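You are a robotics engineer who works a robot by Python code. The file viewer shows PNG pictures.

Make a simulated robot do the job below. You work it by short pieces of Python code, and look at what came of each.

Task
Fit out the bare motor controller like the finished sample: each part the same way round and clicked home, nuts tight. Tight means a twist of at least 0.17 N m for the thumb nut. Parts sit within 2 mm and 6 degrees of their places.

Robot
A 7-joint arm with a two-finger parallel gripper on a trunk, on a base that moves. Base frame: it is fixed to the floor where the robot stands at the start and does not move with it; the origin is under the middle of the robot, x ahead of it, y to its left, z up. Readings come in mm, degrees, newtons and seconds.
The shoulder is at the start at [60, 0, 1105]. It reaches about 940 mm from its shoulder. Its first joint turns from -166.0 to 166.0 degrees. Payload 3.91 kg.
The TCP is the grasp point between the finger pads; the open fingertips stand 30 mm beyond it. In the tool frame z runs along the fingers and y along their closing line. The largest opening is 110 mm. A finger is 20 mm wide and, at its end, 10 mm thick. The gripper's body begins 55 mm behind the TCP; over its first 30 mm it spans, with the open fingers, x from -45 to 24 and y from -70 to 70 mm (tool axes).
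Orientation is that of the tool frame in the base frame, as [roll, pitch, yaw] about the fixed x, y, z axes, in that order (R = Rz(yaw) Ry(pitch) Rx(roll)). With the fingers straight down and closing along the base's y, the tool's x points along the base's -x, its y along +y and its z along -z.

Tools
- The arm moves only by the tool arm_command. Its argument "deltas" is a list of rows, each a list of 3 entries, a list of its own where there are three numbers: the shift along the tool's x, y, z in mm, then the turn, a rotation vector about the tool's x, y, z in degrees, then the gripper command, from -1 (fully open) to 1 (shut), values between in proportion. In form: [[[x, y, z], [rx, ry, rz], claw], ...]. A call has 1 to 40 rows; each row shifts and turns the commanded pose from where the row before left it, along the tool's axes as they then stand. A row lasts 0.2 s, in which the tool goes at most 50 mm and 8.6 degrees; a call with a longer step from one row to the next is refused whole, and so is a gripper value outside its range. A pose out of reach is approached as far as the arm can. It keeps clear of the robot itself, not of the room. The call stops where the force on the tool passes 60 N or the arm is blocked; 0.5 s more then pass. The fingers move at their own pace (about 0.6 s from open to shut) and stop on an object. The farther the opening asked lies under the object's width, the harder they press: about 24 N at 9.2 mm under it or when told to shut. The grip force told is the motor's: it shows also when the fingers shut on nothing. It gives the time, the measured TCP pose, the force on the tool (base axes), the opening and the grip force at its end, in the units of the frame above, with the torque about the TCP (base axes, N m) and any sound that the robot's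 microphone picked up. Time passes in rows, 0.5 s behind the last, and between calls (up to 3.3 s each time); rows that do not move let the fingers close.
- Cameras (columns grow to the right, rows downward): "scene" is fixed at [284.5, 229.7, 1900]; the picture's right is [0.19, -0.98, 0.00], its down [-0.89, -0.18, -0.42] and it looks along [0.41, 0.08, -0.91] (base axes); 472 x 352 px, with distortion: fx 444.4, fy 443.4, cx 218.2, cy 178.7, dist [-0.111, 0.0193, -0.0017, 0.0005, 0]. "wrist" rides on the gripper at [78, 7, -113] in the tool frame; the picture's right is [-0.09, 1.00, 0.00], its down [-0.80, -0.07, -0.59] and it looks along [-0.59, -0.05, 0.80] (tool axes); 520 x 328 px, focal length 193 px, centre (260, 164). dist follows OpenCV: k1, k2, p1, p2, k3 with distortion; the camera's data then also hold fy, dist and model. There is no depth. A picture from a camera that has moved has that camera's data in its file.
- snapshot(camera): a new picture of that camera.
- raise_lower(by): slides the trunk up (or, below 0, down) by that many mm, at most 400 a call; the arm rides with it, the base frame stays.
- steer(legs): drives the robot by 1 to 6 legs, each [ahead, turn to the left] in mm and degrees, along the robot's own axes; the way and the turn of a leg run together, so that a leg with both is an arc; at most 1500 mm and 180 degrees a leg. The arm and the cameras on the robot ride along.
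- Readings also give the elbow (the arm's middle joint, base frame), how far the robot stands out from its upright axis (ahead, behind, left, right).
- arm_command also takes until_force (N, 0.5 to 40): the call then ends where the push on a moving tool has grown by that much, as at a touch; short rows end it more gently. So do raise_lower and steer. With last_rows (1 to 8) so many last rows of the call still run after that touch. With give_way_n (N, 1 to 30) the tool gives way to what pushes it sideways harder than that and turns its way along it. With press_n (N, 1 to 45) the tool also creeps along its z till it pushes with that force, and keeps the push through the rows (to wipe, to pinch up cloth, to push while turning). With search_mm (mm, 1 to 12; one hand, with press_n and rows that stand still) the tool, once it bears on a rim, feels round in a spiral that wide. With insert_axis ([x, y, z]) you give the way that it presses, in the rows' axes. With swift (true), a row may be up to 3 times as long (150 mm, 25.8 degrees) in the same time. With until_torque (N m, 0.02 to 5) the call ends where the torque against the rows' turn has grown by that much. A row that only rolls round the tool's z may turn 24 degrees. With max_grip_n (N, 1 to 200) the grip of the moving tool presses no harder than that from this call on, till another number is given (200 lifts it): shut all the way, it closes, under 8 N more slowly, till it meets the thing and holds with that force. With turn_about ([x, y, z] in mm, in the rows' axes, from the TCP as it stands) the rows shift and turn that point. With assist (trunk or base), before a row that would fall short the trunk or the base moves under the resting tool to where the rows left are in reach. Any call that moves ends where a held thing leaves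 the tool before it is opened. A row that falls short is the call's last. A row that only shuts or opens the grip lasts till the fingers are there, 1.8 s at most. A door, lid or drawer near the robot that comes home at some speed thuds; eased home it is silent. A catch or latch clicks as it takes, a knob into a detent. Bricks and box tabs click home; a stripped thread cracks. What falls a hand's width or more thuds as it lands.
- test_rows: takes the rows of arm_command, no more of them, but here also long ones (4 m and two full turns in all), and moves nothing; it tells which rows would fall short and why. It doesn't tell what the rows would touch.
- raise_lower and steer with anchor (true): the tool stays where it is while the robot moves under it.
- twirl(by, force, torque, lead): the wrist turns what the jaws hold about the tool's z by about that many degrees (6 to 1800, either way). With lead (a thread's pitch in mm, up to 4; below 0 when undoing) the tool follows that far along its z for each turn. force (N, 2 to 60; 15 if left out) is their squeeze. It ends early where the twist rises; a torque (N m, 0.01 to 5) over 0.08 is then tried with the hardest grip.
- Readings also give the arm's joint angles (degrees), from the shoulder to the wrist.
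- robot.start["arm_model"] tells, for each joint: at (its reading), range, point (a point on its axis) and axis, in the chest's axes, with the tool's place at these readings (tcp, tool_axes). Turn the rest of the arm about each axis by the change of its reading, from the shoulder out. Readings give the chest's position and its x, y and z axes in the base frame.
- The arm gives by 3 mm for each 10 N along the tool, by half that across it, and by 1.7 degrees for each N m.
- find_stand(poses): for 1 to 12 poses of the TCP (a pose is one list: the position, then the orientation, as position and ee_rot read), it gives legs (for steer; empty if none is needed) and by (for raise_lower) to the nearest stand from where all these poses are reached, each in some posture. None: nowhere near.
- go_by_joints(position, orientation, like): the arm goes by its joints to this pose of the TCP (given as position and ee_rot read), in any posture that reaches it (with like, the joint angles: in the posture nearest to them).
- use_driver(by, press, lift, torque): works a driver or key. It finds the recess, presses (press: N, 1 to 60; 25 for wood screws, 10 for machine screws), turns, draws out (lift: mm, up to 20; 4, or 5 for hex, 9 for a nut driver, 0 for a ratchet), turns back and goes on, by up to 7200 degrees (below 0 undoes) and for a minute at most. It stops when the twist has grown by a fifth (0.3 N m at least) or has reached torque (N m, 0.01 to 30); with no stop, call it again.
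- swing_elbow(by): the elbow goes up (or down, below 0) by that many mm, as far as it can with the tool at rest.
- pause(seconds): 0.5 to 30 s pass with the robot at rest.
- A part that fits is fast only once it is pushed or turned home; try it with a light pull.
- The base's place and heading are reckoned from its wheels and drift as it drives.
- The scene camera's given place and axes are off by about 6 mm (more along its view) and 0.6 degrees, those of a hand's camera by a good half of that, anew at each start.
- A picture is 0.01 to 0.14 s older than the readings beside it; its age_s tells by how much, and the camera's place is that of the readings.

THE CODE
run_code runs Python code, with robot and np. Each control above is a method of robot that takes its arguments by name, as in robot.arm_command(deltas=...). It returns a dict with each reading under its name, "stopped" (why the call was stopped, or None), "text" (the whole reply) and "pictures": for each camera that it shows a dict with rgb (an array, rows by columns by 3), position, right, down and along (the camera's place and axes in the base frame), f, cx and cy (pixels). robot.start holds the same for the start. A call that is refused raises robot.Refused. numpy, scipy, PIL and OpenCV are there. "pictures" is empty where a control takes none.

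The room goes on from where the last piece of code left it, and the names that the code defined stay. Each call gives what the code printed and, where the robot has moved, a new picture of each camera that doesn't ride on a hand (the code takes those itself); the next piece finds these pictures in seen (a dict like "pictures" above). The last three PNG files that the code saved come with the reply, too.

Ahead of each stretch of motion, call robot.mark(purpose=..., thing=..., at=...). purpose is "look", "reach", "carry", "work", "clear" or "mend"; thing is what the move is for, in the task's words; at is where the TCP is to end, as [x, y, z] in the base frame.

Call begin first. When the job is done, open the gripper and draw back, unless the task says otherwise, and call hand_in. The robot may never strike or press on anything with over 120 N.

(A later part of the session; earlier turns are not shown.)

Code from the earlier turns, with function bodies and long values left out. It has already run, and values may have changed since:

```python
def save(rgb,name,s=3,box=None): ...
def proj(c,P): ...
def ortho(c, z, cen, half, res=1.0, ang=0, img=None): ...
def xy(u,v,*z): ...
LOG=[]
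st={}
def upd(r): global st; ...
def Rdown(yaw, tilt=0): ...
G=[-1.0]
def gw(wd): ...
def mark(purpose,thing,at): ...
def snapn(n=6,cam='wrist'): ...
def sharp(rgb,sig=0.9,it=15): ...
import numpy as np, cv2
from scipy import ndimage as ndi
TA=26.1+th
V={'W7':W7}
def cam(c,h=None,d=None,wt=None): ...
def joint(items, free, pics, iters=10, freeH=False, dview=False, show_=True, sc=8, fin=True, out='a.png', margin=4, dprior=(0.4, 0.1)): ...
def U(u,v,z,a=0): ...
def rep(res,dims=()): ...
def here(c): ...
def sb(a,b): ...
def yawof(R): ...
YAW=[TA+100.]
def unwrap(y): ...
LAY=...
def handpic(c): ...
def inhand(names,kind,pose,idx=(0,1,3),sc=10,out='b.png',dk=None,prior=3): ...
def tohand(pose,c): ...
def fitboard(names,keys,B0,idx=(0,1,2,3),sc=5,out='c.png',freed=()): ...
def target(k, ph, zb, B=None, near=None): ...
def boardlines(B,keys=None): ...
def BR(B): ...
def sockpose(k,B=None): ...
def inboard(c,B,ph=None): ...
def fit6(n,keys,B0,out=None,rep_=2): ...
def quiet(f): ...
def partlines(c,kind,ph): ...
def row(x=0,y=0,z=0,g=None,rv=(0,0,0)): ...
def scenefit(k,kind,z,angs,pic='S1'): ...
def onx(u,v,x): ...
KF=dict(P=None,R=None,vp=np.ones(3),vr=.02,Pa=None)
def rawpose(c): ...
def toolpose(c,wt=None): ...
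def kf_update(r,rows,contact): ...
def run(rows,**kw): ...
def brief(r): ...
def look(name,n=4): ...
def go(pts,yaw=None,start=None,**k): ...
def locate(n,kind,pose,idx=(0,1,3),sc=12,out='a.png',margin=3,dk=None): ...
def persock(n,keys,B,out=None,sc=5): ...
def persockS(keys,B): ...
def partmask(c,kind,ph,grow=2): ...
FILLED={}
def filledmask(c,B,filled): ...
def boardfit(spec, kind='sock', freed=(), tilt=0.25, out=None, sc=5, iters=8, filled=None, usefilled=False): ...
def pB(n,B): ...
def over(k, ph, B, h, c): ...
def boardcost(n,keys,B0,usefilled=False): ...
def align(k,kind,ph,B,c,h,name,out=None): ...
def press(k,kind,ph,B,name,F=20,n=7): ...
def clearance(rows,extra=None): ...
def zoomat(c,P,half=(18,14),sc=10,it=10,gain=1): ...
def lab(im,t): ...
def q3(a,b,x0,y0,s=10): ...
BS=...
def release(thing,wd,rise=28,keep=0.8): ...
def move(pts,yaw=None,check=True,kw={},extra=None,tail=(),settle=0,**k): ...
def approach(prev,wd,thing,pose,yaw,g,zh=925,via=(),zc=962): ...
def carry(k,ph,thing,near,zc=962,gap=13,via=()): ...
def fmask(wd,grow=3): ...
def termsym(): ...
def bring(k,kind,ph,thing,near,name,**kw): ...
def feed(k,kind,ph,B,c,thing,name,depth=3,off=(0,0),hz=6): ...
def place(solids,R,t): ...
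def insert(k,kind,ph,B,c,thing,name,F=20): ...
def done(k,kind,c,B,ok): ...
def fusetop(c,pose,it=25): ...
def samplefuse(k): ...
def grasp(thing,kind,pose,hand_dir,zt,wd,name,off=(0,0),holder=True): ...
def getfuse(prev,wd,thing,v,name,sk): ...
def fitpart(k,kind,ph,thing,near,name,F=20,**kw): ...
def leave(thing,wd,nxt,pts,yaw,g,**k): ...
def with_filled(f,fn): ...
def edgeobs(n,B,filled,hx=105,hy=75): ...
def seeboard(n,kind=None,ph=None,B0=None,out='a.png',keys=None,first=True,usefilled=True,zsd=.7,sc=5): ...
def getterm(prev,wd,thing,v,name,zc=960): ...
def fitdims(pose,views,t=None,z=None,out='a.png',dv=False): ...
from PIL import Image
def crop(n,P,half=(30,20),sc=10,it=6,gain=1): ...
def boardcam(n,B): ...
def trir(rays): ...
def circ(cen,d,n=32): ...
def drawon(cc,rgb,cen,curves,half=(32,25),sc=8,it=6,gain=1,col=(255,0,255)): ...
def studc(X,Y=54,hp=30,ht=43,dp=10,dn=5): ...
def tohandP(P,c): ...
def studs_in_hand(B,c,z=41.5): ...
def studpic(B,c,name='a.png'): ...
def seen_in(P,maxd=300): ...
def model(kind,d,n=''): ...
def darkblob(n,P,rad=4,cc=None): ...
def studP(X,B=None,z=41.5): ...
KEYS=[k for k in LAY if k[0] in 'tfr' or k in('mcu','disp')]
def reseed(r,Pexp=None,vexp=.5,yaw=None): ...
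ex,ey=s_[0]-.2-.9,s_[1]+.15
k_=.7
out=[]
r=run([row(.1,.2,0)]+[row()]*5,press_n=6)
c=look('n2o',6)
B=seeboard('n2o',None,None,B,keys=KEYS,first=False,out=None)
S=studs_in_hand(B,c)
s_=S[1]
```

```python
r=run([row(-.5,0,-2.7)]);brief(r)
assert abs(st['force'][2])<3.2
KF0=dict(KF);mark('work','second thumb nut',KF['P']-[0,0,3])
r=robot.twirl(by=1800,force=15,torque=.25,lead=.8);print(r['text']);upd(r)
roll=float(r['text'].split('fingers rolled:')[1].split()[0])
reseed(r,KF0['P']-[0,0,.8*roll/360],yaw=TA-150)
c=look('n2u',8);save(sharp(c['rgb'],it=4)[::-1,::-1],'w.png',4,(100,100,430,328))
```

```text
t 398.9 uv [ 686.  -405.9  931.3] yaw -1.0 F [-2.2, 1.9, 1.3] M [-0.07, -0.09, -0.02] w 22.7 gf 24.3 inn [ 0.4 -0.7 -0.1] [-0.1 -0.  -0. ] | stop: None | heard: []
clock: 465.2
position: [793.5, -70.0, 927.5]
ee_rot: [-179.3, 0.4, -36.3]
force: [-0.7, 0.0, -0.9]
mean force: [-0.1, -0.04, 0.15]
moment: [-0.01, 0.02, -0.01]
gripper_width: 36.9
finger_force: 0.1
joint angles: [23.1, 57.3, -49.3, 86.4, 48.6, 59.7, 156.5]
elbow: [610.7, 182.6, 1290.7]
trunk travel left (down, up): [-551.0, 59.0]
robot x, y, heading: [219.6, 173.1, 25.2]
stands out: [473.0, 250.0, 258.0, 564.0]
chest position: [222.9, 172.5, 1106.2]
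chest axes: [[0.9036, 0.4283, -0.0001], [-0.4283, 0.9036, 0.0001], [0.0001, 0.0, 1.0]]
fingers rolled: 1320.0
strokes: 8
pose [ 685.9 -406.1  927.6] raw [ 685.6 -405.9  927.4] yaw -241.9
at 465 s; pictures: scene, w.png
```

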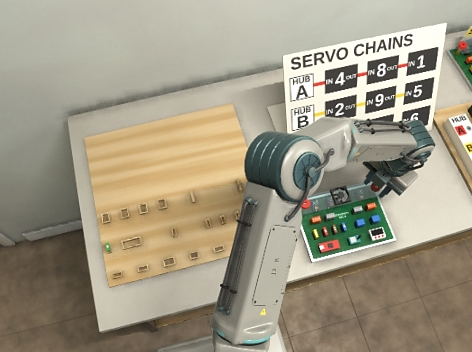

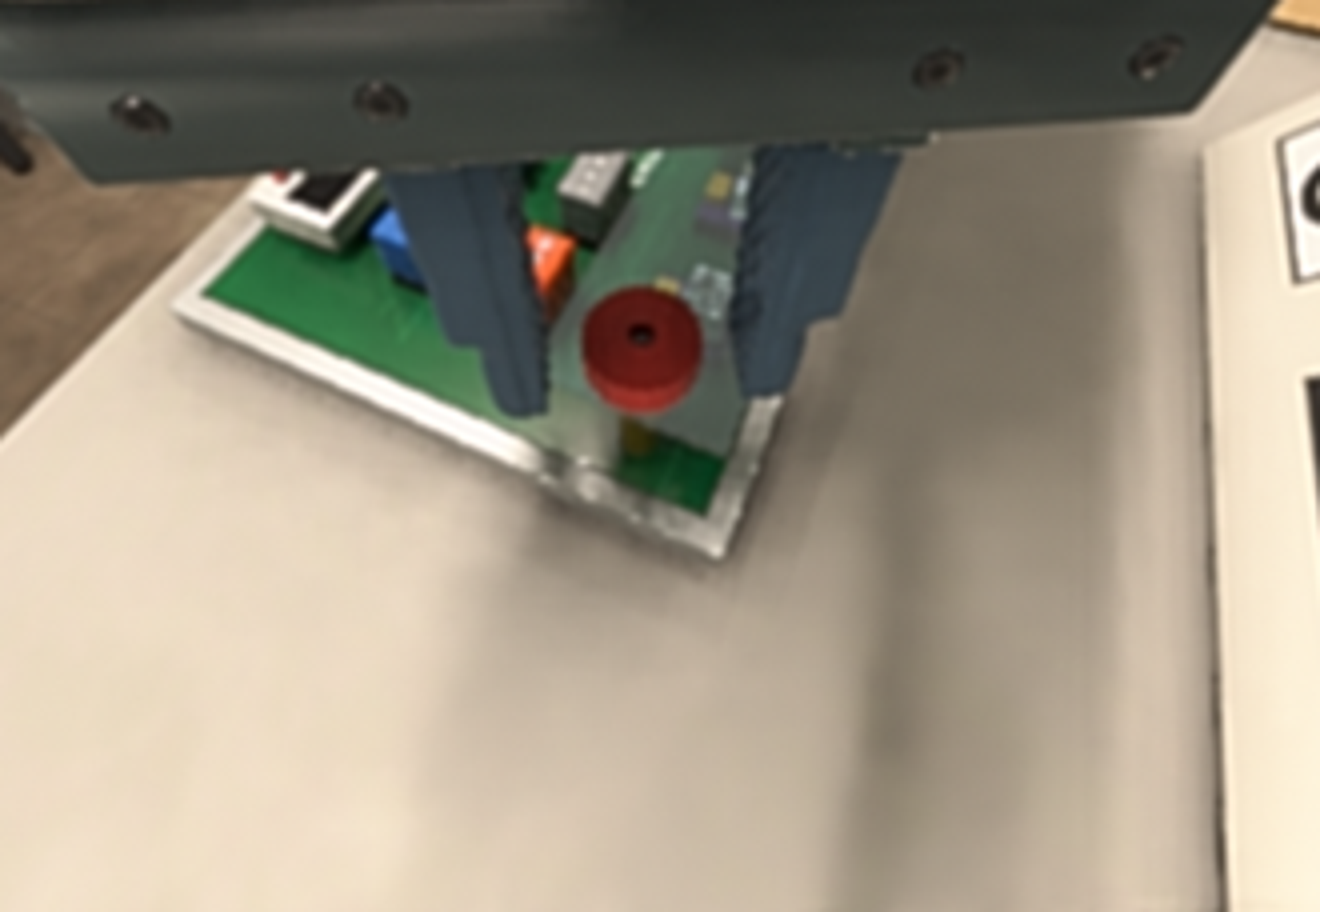

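```python
q=inhand(['n2u'],'nut',[0,0,-30.05,0],idx=(1,2),out='b.png')
KF0=dict(KF)
r=robot.twirl(by=600,force=15,torque=.25,lead=.8);print(r['text']);upd(r)
roll=float(r['text'].split('fingers rolled:')[1].split()[0])
reseed(r,KF0['P']-[0,0,.8*roll/360],yaw=TA-150)
c=look('n2v',8);save(sharp(c['rgb'],it=4)[::-1,::-1],'w.png',4,(100,100,430,328))
q=inhand(['n2v'],'nut',[0,0,-30.05,0],idx=(1,2),out='b.png')
```

```text
in hand ['n2u'] [ 0.00e+00 -1.00e-02 -2.99e+01  0.00e+00] [0.06, 0.12] 5.3
clock: 511.0
position: [794.0, -70.3, 928.0]
ee_rot: [-179.5, -1.1, 83.6]
force: [-0.7, -0.8, 0.5]
mean force: [0.07, 0.22, -0.23]
moment: [-0.02, 0.03, 0.02]
gripper_width: 36.2
finger_force: 0.1
joint angles: [37.7, 49.0, -24.0, 85.6, 24.3, 51.5, 51.8]
elbow: [575.8, 120.1, 1329.7]
trunk travel left (down, up): [-551.0, 59.0]
robot x, y, heading: [219.6, 173.1, 25.2]
stands out: [483.0, 250.0, 258.0, 525.0]
chest position: [222.9, 172.5, 1106.2]
chest axes: [[0.9036, 0.4283, -0.0001], [-0.4283, 0.9036, 0.0001], [0.0001, -0.0001, 1.0]]
fingers rolled: 600.0
strokes: 5
pose [ 686.2 -406.6  927.2] raw [ 686.5 -407.   928.1] yaw -122.0
in hand ['n2v'] [  0.    -0.34 -30.14   0.  ] [0.04, 0.06] 6.0
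at 511 s; pictures: scene, w.png, b.png
```

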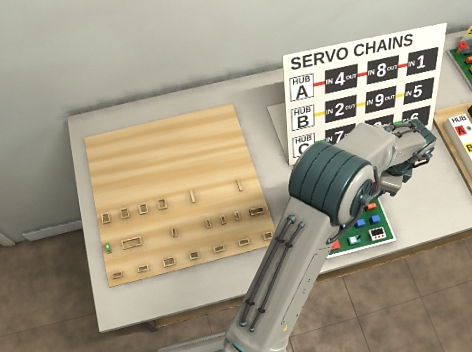

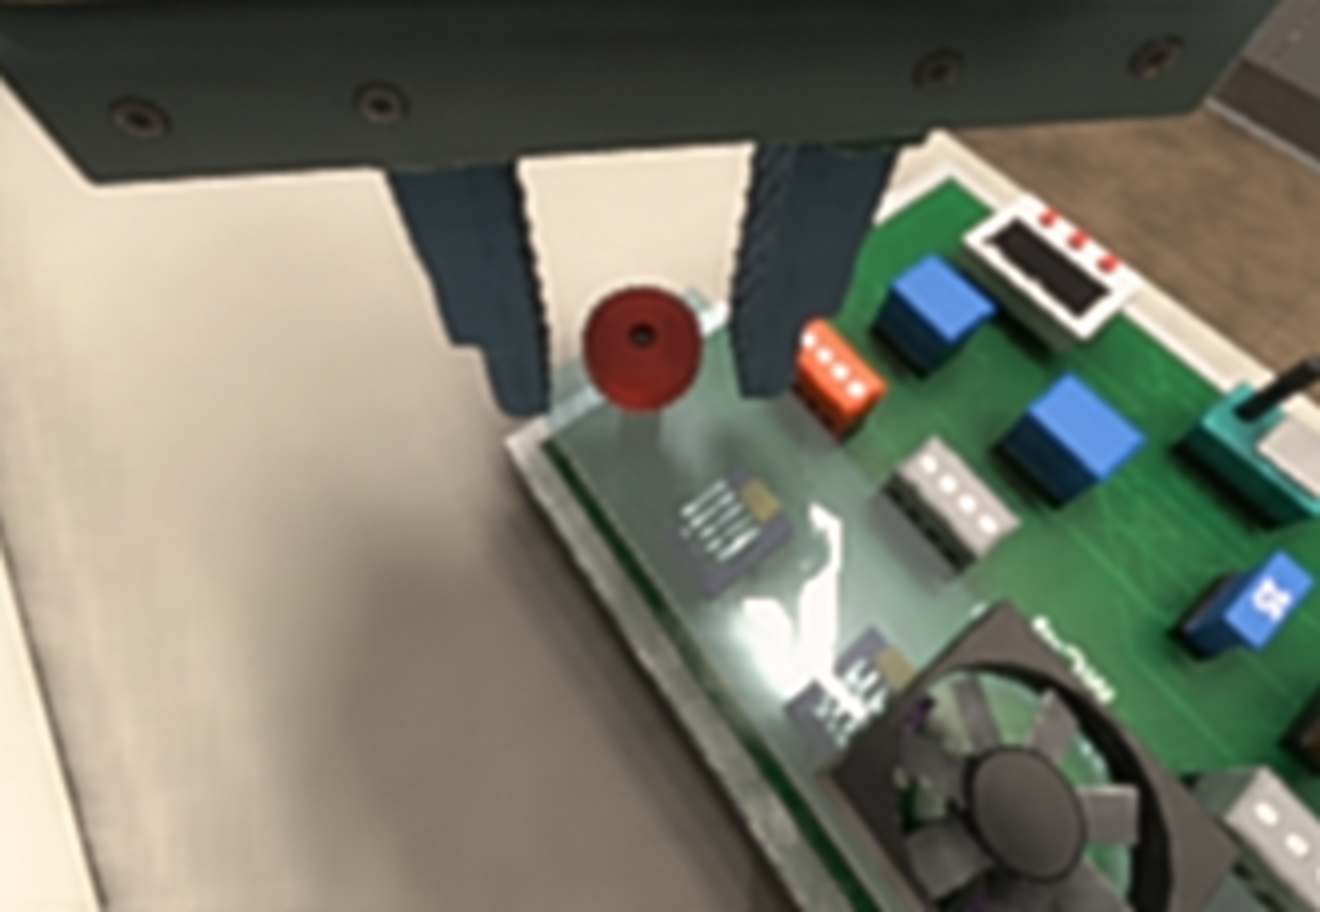

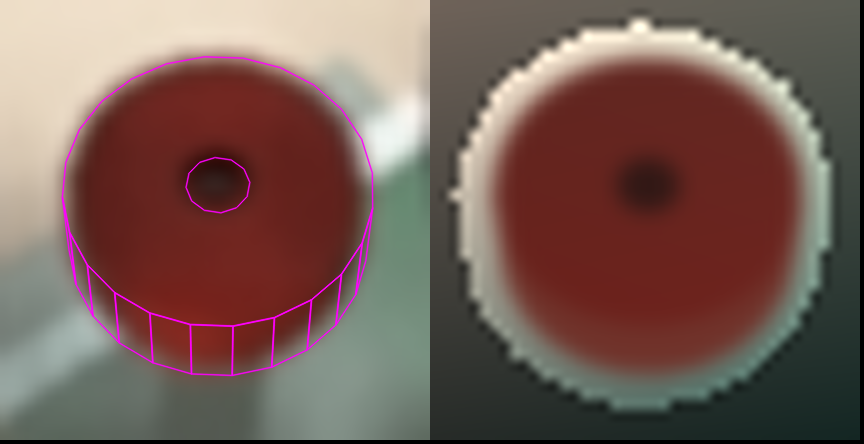

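```python
print({k:v for k,v in r.items() if k not in('pictures','text')})
B=seeboard('n2v',None,None,keys=KEYS,out='a.png');print(np.round(studs_in_hand(B,V['n2v'])[1],2))
B2=seeboard('n2u',None,None,keys=KEYS,out=None);print(np.round(studs_in_hand(B2,V['n2u'])[1],2))
def holecrop(n):
    hc=cam(handpic(V[n]));return drawon(hc,V[n]['rgb'],[0,0,-22],[],half=(18,18),sc=10,it=8,gain=2.2)
Image.fromarray(np.vstack([np.hstack([holecrop(n) for n in('n1b','n1n','n1t','n1u')]),np.hstack([holecrop(n) for n in('n2n','n2o','n2u','n2v')])])).save('b.png')
```

```text
{'stopped': None, 'clock': 511.0, 'position': [794.0, -70.3, 928.0], 'ee_rot': [-179.5, -1.1, 83.6], 'force': [-0.7, -0.8, 0.5], 'mean force': [0.07, 0.22, -0.23], 'moment': [-0.02, 0.03, 0.02], 'gripper_width': 36.2, 'finger_force': 0.1, 'joint angles': [37.7, 49.0, -24.0, 85.6, 24.3, 51.5, 51.8], 'elbow': [575.8, 120.1, 1329.7], 'trunk travel left (down, up)': [-551.0, 59.0], 'robot x, y, heading': [219.6, 173.1, 25.2], 'stands out': [483.0, 250.0, 258.0, 525.0], 'chest position': [222.9, 172.5, 1106.2], 'chest axes': [[0.9036, 0.4283, -0.0001], [-0.4283, 0.9036, 0.0001], [0.0001, -0.0001, 1.0]], 'fingers rolled': 600.0, 'strokes': 5}
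n2v board [ 634.19 -313.1   861.44] ang -1.06 tilt [ 0.63 -0.57]
   edges 13 rms 0.61 ['t2', 't3', 't4', 'f2', 'f3', 'f4', 'r1', 'r2', 'mcu', 'radio', 'disp'] (array([93.14, 54.42, 64.26]), 'yaw', np.float64(-120.93), 'lean', array([-1.76, -0.47]))
[ -0.26  -0.43 -22.79]
n2u board [ 635.7  -315.34  864.24] ang -1.51 tilt [ 0.04 -0.  ]
   edges 11 rms 0.29 ['t3', 'disp'] (array([89.39, 52.57, 63.32]), 'yaw', np.float64(-240.36), 'lean', array([-0.72,  0.44]))
[ -3.13   0.33 -21.8 ]
at 511 s; pictures: a.png, b.png
```

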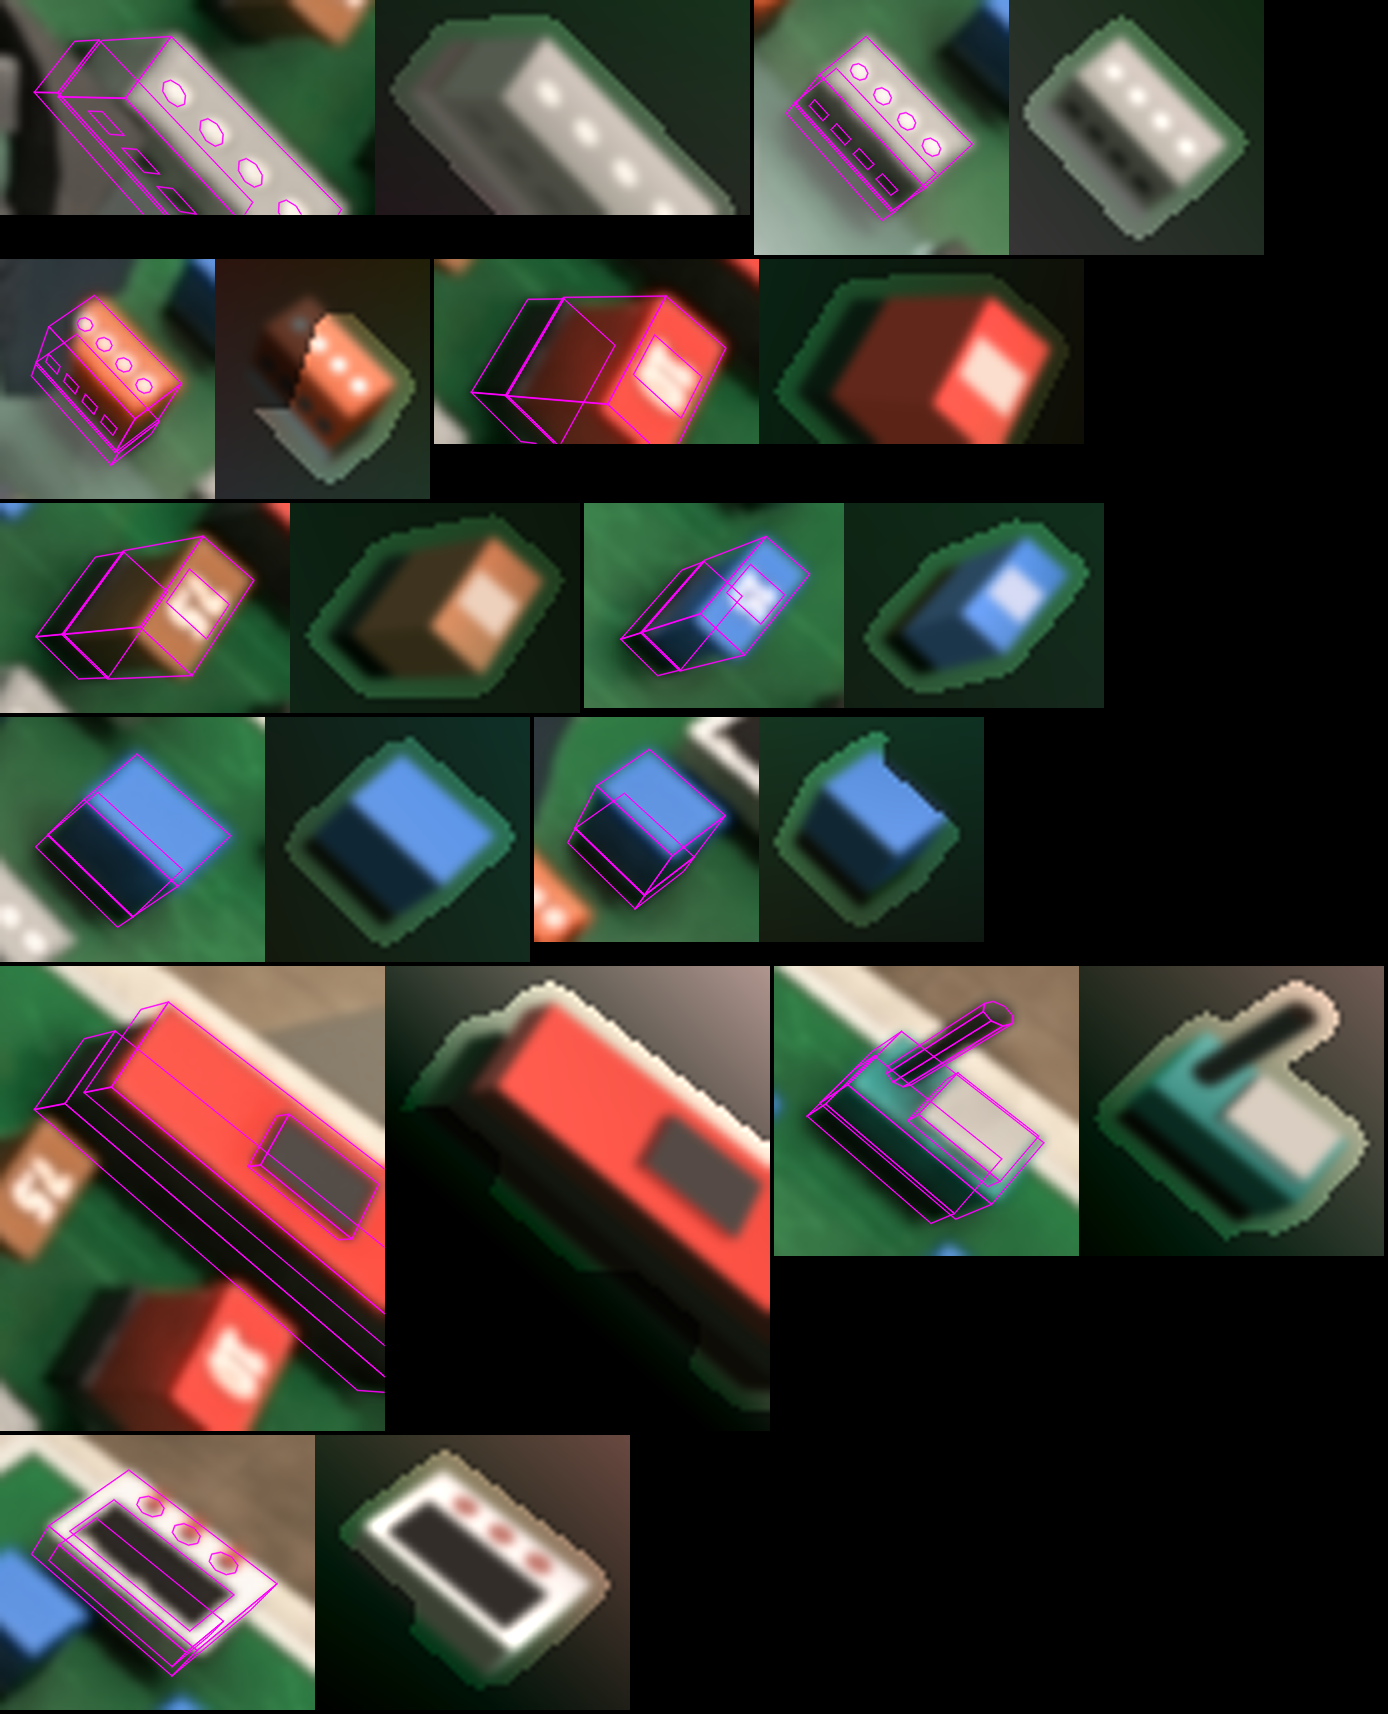

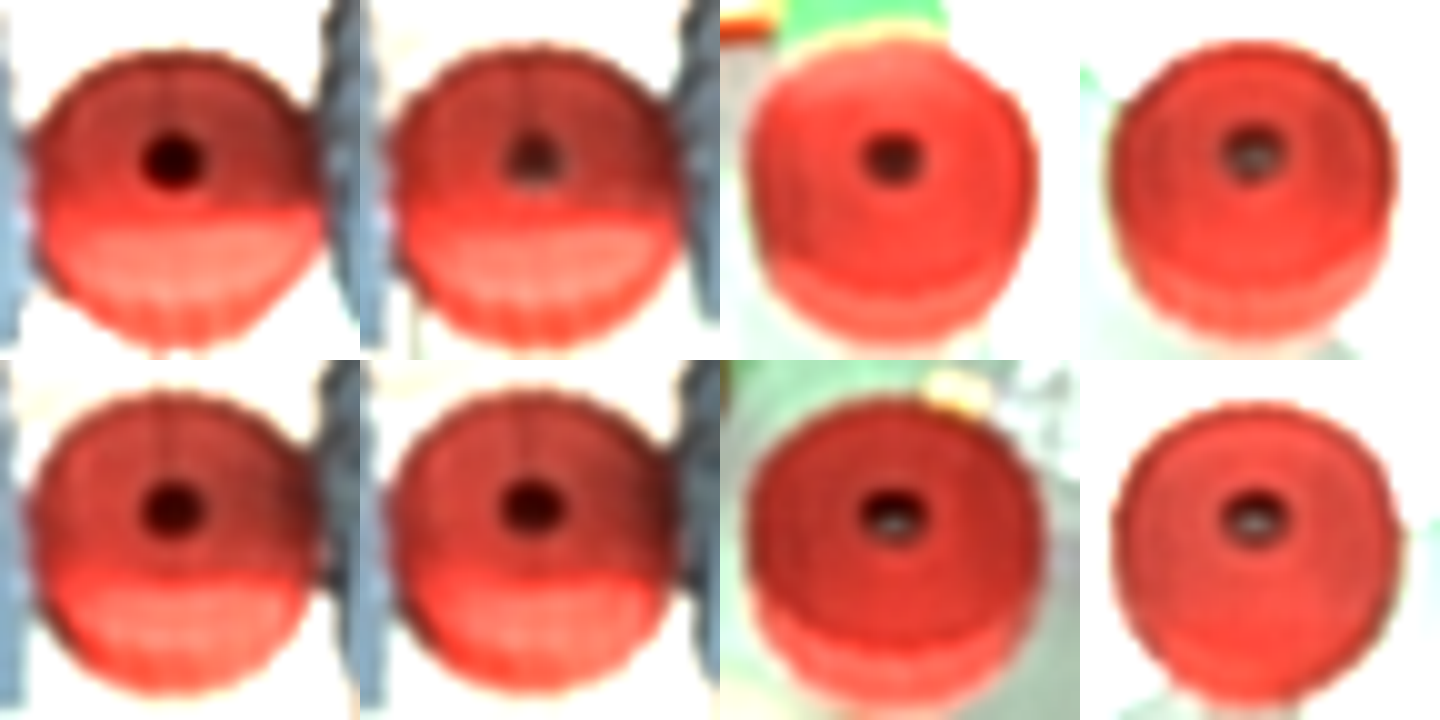

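```python
KF0=dict(KF)
r=robot.twirl(by=450,force=24,torque=.25,lead=.6);print(r['text']);upd(r)
roll=float(r['text'].split('fingers rolled:')[1].split()[0])
reseed(r,KF0['P']-[0,0,.6*roll/360],yaw=TA-150)
c=look('n2w',8);save(sharp(c['rgb'],it=4)[::-1,::-1],'w.png',4,(100,100,430,328))
q=inhand(['n2w'],'nut',[0,0,-30.05,0],idx=(1,2),out='b.png')
B=seeboard('n2w',None,None,keys=KEYS,out=None);print(np.round(studs_in_hand(B,V['n2w'])[1],2))
```

```text
clock: 557.6
position: [794.8, -70.5, 928.0]
ee_rot: [178.8, -0.2, 161.6]
force: [-0.4, 0.8, -0.4]
mean force: [0.24, 0.03, -0.09]
moment: [0.02, 0.01, 0.0]
gripper_width: 35.5
finger_force: 0.0
joint angles: [49.9, 46.5, -5.2, 86.0, 6.6, 48.2, -14.2]
elbow: [546.7, 70.2, 1339.2]
trunk travel left (down, up): [-551.0, 59.0]
robot x, y, heading: [219.6, 173.1, 25.2]
stands out: [468.0, 250.0, 258.0, 528.0]
chest position: [222.9, 172.5, 1106.2]
chest axes: [[0.9037, 0.4282, 0.0], [-0.4282, 0.9037, 0.0001], [0.0001, -0.0001, 1.0]]
fingers rolled: 450.0
strokes: 7
pose [ 686.3 -406.7  927.3] raw [ 686.4 -406.9  928. ] yaw -43.9
in hand ['n2w'] [  0.    -0.15 -31.27   0.  ] [0.04, 0.07] 5.5
n2w board [ 634.05 -312.65  861.87] ang -1.1 tilt [ 0.13 -0.01]
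   edges 15 rms 0.13 ['t3', 't4', 'r2'] (array([93.06, 54.21, 65.28]), 'yaw', np.float64(-42.8), 'lean', array([-0.97,  0.54]))
[ -0.77   0.19 -23.79]
at 558 s; pictures: scene, w.png, b.png
```

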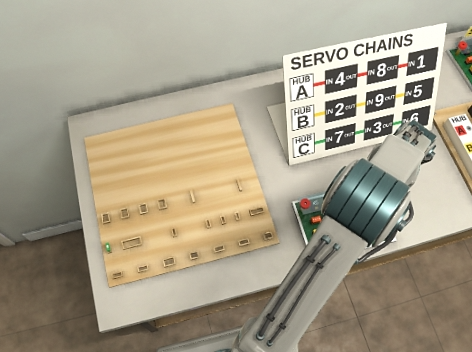

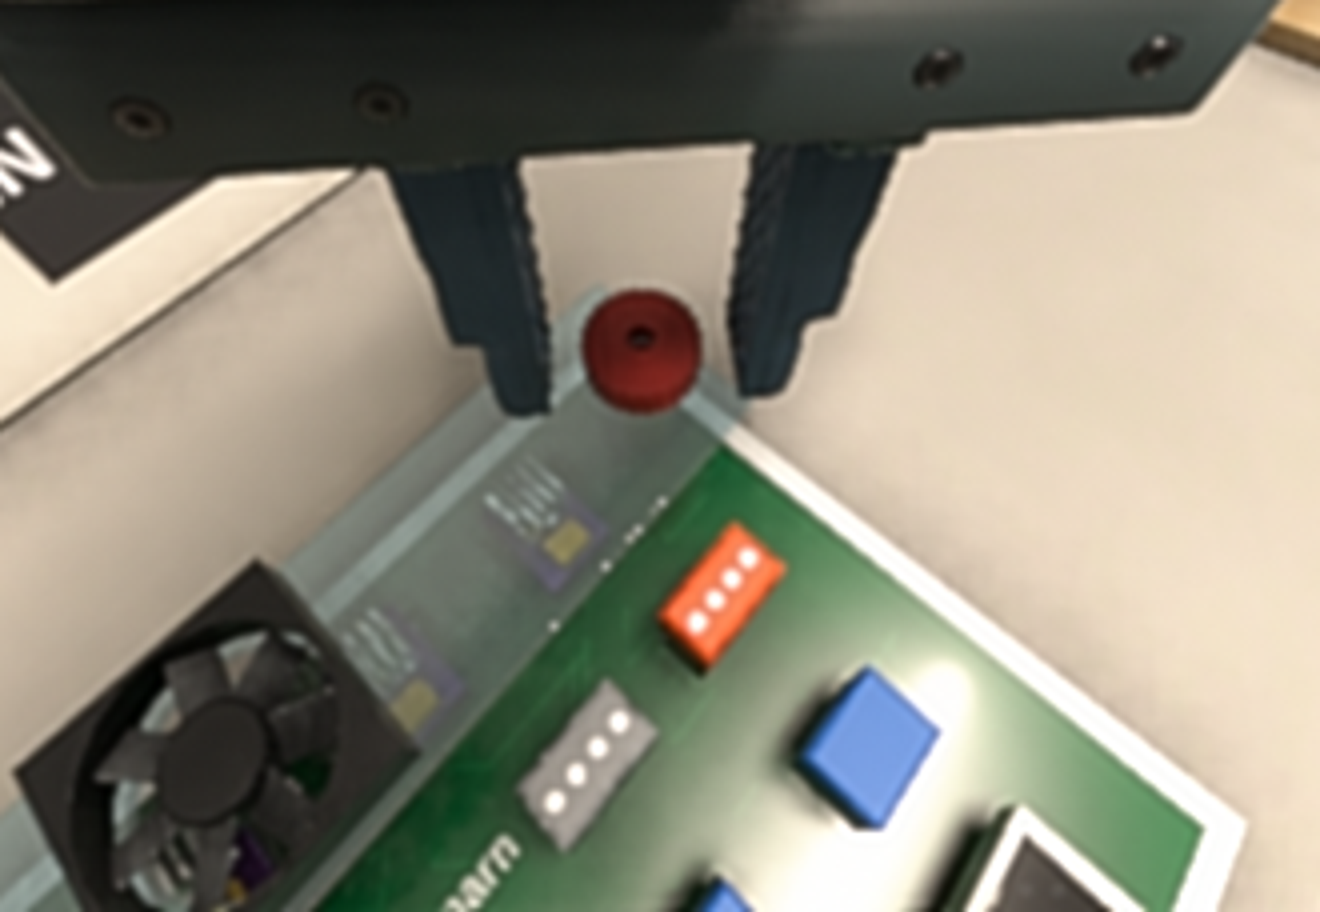

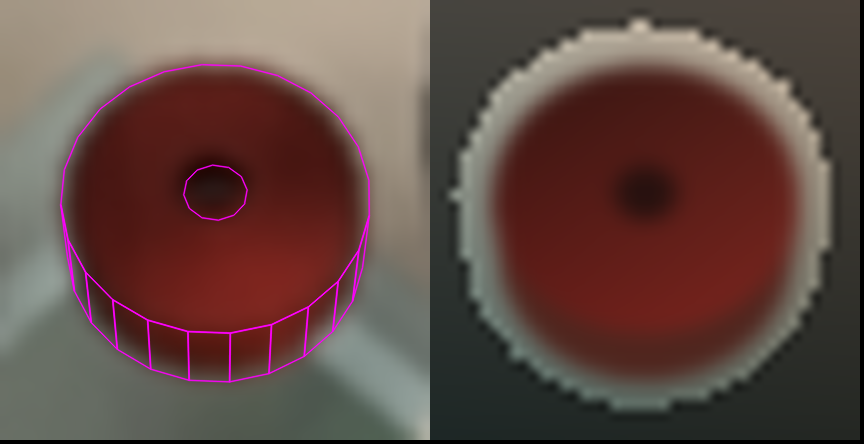

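```python
Rn=KF['R'];Rw=Rdown(YAW[0]);rv=(Rn.inv()*Rw).as_rotvec(degrees=True)
nutP=KF['P']+Rn.apply([.65,.05,26])          # nut centre in the world
Pw=nutP+[0,0,26.3];d=Rn.inv().apply(Pw-KF['P']);print(np.round(d,2),np.round(rv,2))
mark('work','second thumb nut',Pw)
r=run([row(*d,g=G[0],rv=tuple(rv)),row(g=G[0]),row(g=1)]);brief(r)
c0=look('n2x',8);m0=np.array(r['moment'])
r=robot.arm_command(deltas=[row(g=1,rv=(0,0,1.0))]*14,until_torque=.22);upd(r);print(r['text'][:330],r['stopped'],[l for l in r['text'].split('\n') if 'heard' in l])
c1=snapn(8);V['n2y']=c1
Image.fromarray(np.hstack([drawon(cam(handpic(c_)),c_['rgb'],[0,0,-26],[],half=(24,22),sc=14,it=10,gain=2.2) for c_ in(c0,c1)])).save('b.png')
```

```text
[ 0.72  0.58 -0.29] [ 1.16 -0.16 -0.  ]
t 558.7 uv [ 686.1 -405.8  927.6] yaw -43.9 F [-0.6, -1.0, -0.1] M [0.06, 0.0, 0.0] w 22.4 gf 24.1 inn [-1.1 -0.3  0.5] [-0.1  0.1 -0.1] | stop: None | heard: []
clock: 559.7
position: [793.0, -69.7, 928.0]
ee_rot: [179.9, -0.2, 160.6]
force: [0.6, -0.4, 0.3]
moment: [-0.01, -0.04, -0.07]
gripper_width: 22.4
finger_force: 24.0
joint angles: [48.8, 46.2, -6.2, 86.5, 6.1, 47.8, -12.5]
elbow: [550.5, 76.3, 1342.6]
joints allow a turn about the tool's z of: [220.0, -200.0]
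trunk travel left  stopped in row 3: the torque grew by the amount asked; the commanded pose is now the measured one []
at 560 s; pictures: scene, b.png
```

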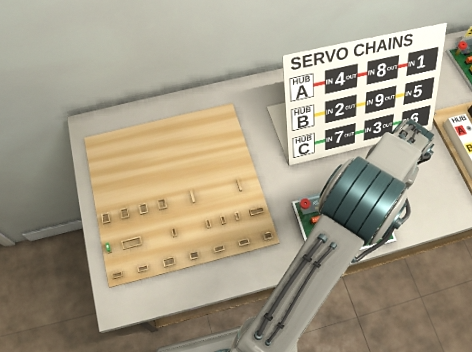

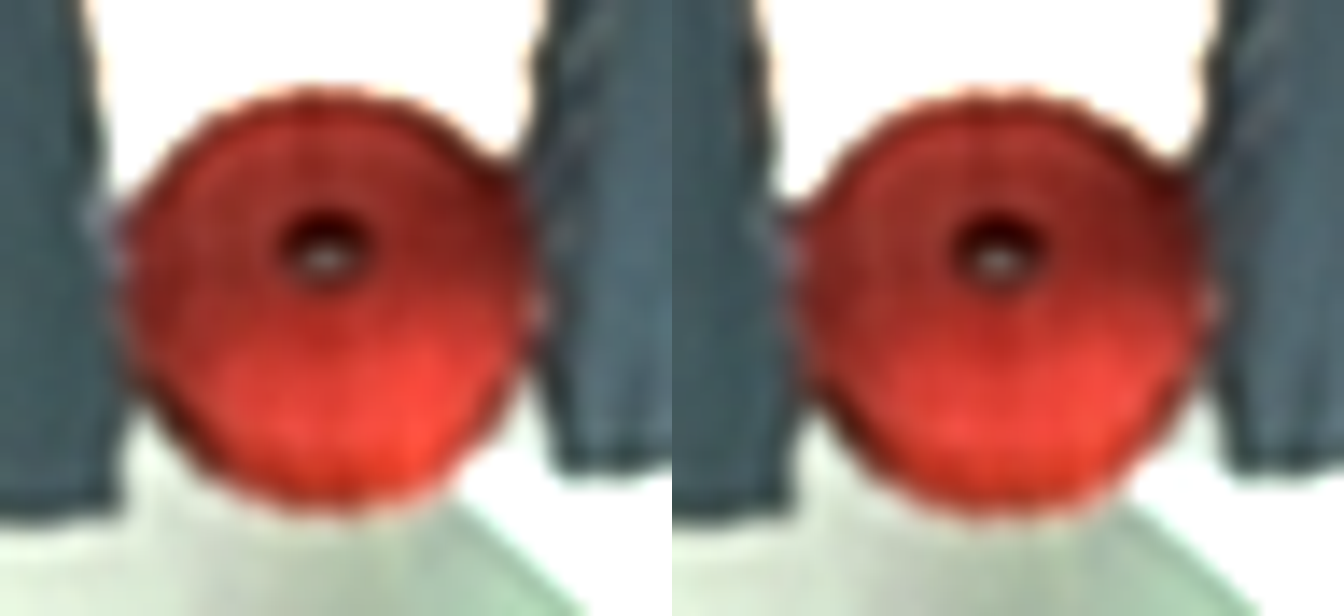

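```python
r=robot.arm_command(deltas=[row(g=1,rv=(0,0,.6))]*2+[row(g=1)]*2);upd(r);print(r['text'][:260],r['stopped'],[l for l in r['text'].split('\n') if 'heard' in l])
```

```text
clock: 560.6
position: [793.0, -69.8, 928.0]
ee_rot: [179.9, -0.1, 159.9]
force: [0.6, 0.4, 0.0]
mean force: [-0.22, 0.08, 0.91]
moment: [0.05, 0.01, 0.18]
gripper_width: 22.4
finger_force: 24.4
joint angles: [48.7, 46.2, -6.4, 86.4, 6.3, 47.8, -11.9]
elbow: [ None []
at 561 s; pictures: scene
```

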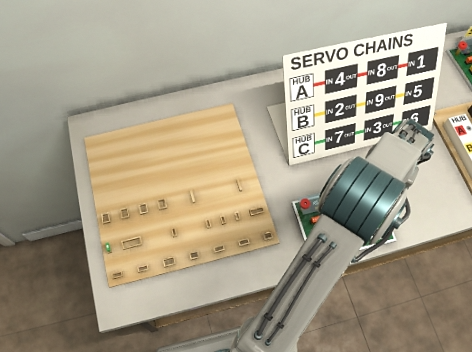

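```python
r=robot.arm_command(deltas=[row(g=1,rv=(0,0,.5))]+[row(g=1)]*2);upd(r);print(r['text'][:260],r['stopped'],[l for l in r['text'].split('\n') if 'heard' in l])
```

```text
clock: 561.3
position: [793.1, -69.8, 928.0]
ee_rot: [179.9, -0.1, 159.3]
force: [-0.1, 0.3, 1.2]
mean force: [0.09, -0.24, 0.51]
moment: [0.0, 0.02, 0.27]
gripper_width: 22.4
finger_force: 23.6
joint angles: [48.6, 46.2, -6.5, 86.4, 6.5, 47.8, -11.4]
elbow: [ None []
at 561 s; pictures: scene
```

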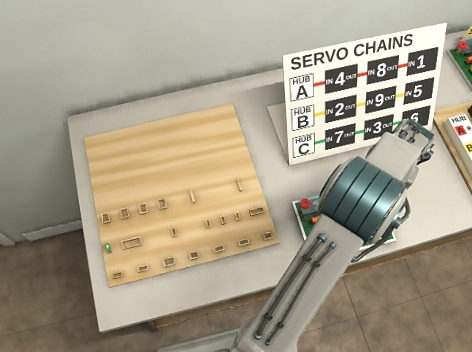

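```python
reseed(r,KF['P'],yaw=TA-45)
T=xy(622,-313,1035);mark('clear','second thumb nut',T)
r=run([row(g=1,rv=(0,0,-1.2)),row(g=gw(38))]);brief(r)
p_=KF['P']
r=move([np.r_[p_[:2],990],T],TA-1,g=-1,blend=[35],rspan=(.15,1),gspan=(.3,1),settle=2)
c=look('fin',10);save(sharp(c['rgb'],it=4)[::-1,::-1],'w.png',5,(130,130,400,328))
B=seeboard('fin',None,None,keys=KEYS,out=None)
Bs=list(BS)
a=ortho(cam(c),B[2]+16,B[:3],(115,90),res=.25,ang=B[3],img=sharp(c['rgb'],it=5))
b=ortho(cam(V['W2']),BS[2]+16,BS[:3],(115,90),res=.25,ang=BS[3],img=sharp(V['W2']['rgb'],it=5))
Image.fromarray(np.hstack([np.array(a),np.array(b)])).save('a.png')
```

```text
pose [ 686.  -405.8  928.3] raw [ 685.8 -405.9  928.9] yaw -46.3
t 562.0 uv [ 685.9 -405.9  928.3] yaw -45.1 F [-0.1, -0.8, -0.9] M [-0.02, 0.0, 0.01] w 37.7 gf 0.1 inn [-0.5 -0.6 -0.1] [ 0.  -0.   0.4] | stop: None | heard: []
t 564.3 uv [ 622.2 -312.3 1035.3] yaw -1.1 F [-0.2, -0.8, -0.1] M [-0.05, -0.03, 0.0] w 110.3 gf 0.0 inn [-0.2  1.5  0.5] [-0.1  0.2  0.2] | stop: None | heard: []
fin board [ 633.62 -313.37  860.96] ang -1.18 tilt [-0.16  0.02]
   edges 38 rms 0.24 ['t1', 't2', 't3', 't4', 'f1', 'f2', 'f3', 'f4', 'r1', 'r2', 'mcu', 'radio', 'disp'] (array([ -0.94, -11.88, 174.28]), 'yaw', np.float64(0.06), 'lean', array([-0.01,  0.07]))
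at 564 s; pictures: scene, w.png, a.png
```

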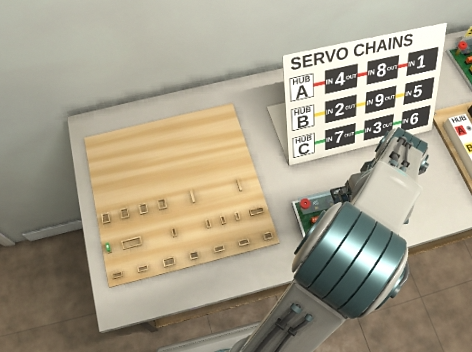

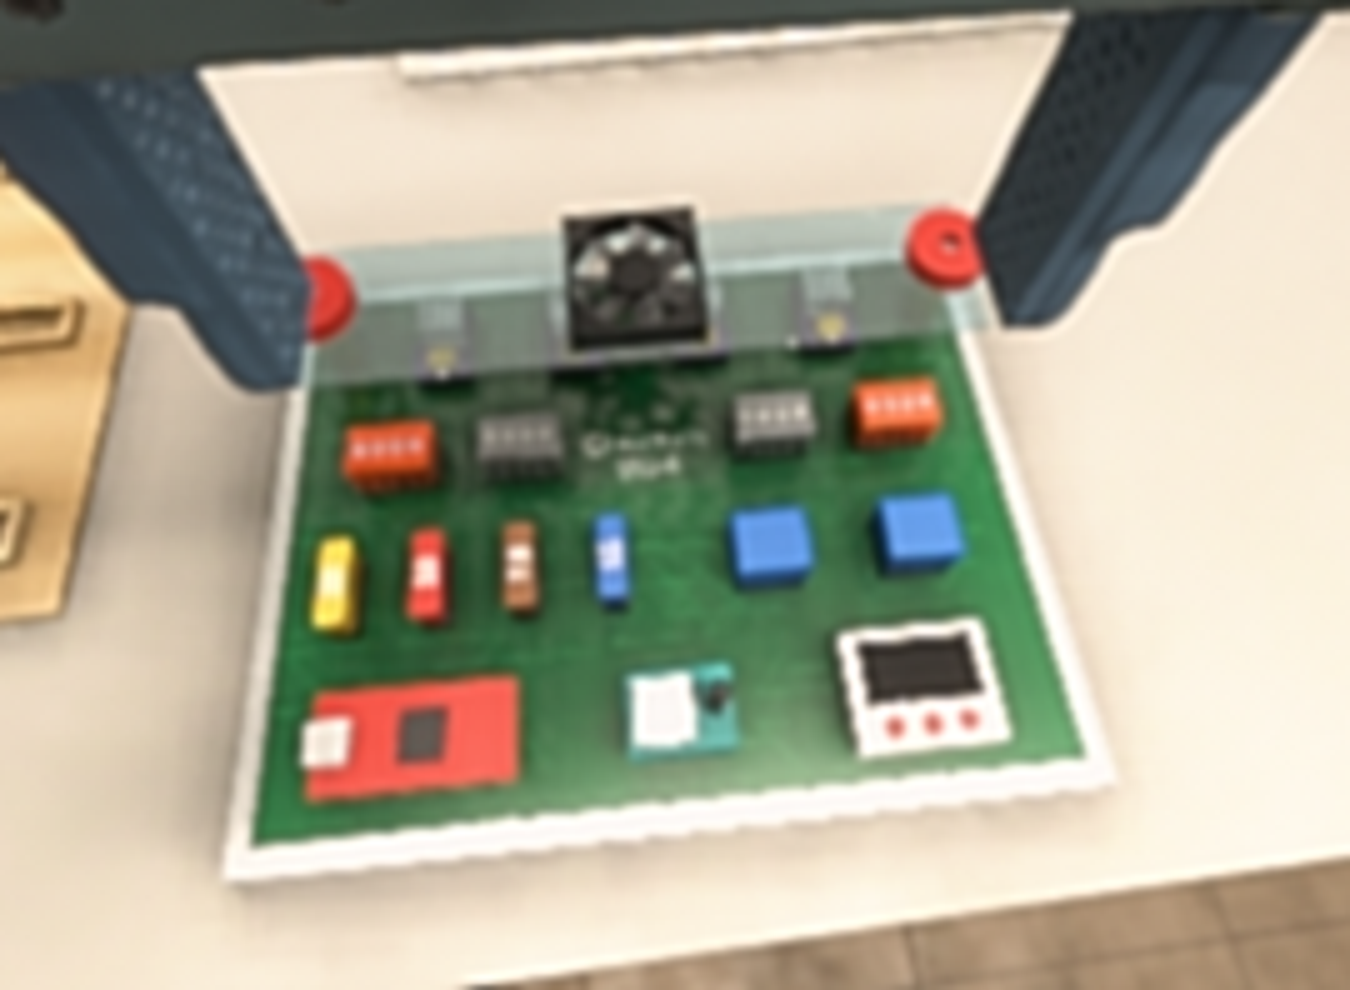

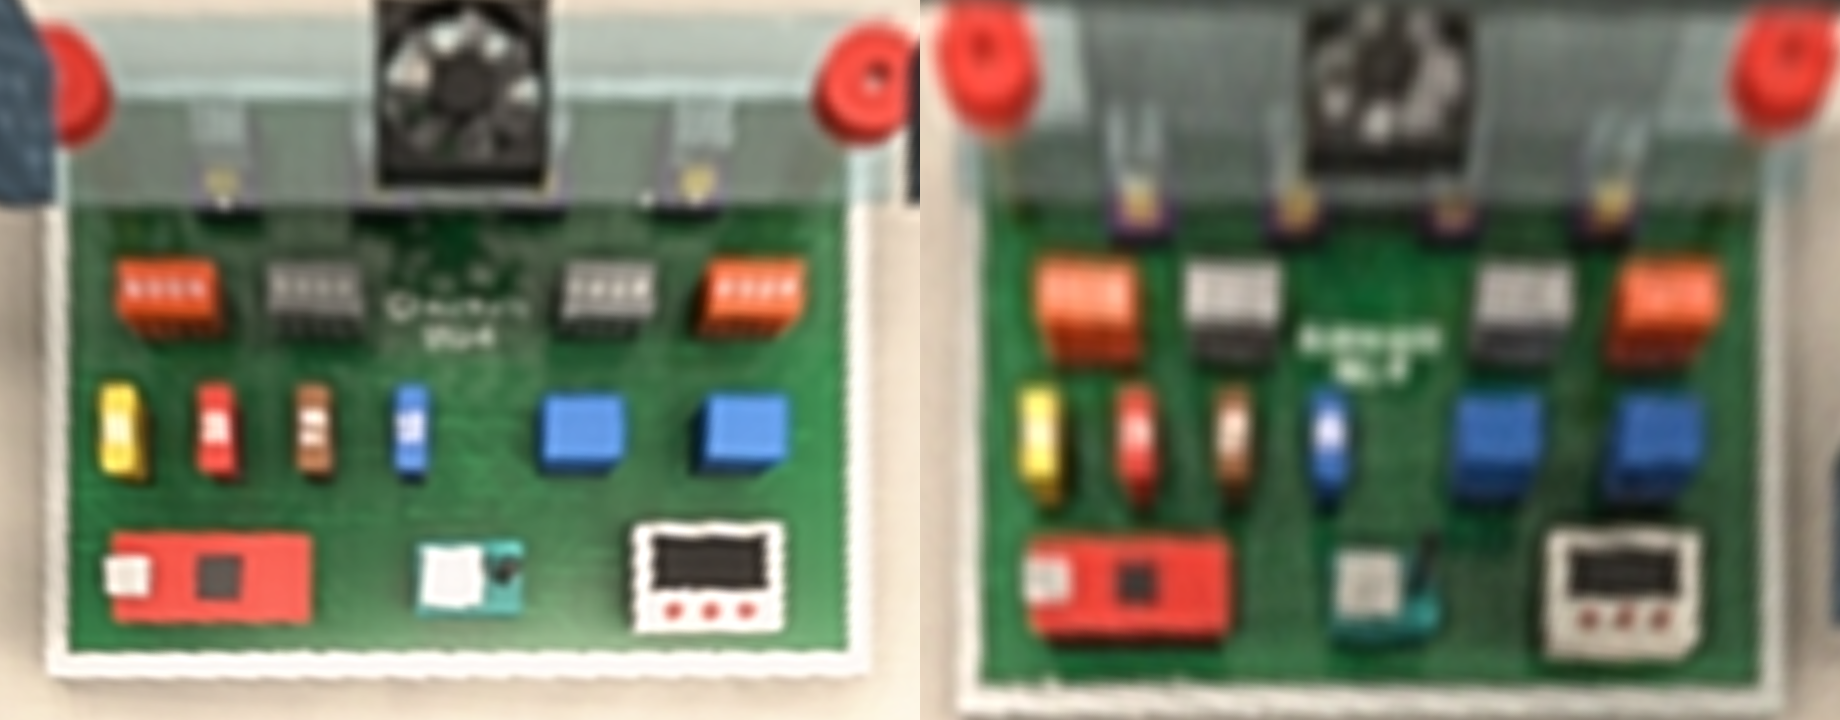

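```python
for k,kind in FILLED.items():
    if k[0]=='d' and k!='disp': continue
    s=list(sockpose(k,B));s[2]+=6
    p=list(s)
    for i in range(2): r_=joint(dict(p=(kind,kind,p,['fin'])),[('p',0,4),('p',1,4),('p',3,10)],V,show_=False,margin=2);p=r_['poses']['p']
    print(k,np.round((BR(B).T@(np.array(p[:3])-np.array(B[:3])))[:2]-np.array(LAY[k][:2]),1),round((p[3]-s[3]+90)%180-90,1))
Bn=quiet(lambda:seeboard('n1b',None,None,keys=KEYS,out=None))
def strip(n,B_):
    cen=np.array(B_[:3])+BR(B_)@[0,-4,22]
    return np.array(ortho(cam(V[n]),cen[2],cen,(100,32),res=.14,ang=B_[3],img=sharp(V[n]['rgb'],it=8)))
Image.fromarray(np.vstack([strip('n1b',Bn),strip('W3',BS)])).save('a.png')
print([ (l['clock'],l.get('heard')) for l in LOG if l.get('heard')])
```

```text
r2 [-0.5 -0.6] -1.8
r1 [-0.1 -0.5] 0.1
f1 [-0.5  0.3] -1.0
f2 [-0.1 -0. ] 0.2
f3 [-0.3  0.8] 0.3
f4 [-0.2 -0. ] -2.1
radio [0.  0.3] 0.9
t4 [0.2 0. ] -1.7
t3 [0.1 0.1] -1.9
t2 [-0.3  0.1] -1.7
t1 [-0.7  0.4] 1.0
disp [ 0.2 -0.1] 0.4
mcu [ 0.3 -0.3] -0.2
[(77.8, 'snap'), (90.2, 'snap'), (106.2, 'snap'), (119.3, 'snap'), (130.7, 'snap'), (142.7, 'snap'), (152.8, 'snap'), (162.6, 'snap'), (173.1, 'snap'), (184.9, 'snap'), (196.7, 'snap'), (209.7, 'snap'), (220.4, 'snap'), (231.0, 'snap'), (243.8, 'snap'), (259.3, 'snap'), (273.9, 'snap')]
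at 564 s; pictures: a.png
```

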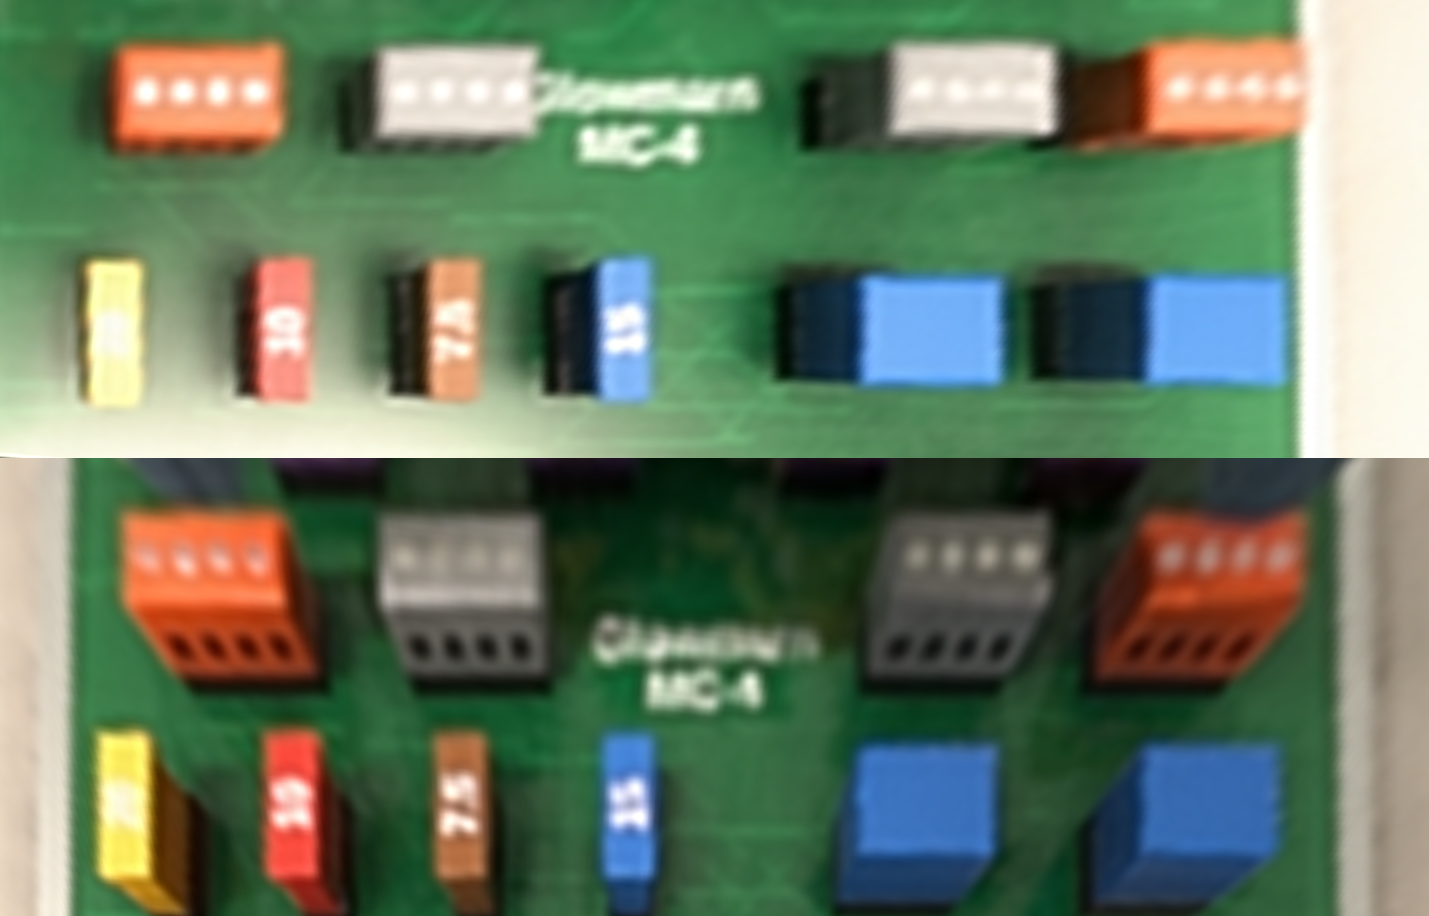

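Request:
hand_in()

```text
Handed in.
```

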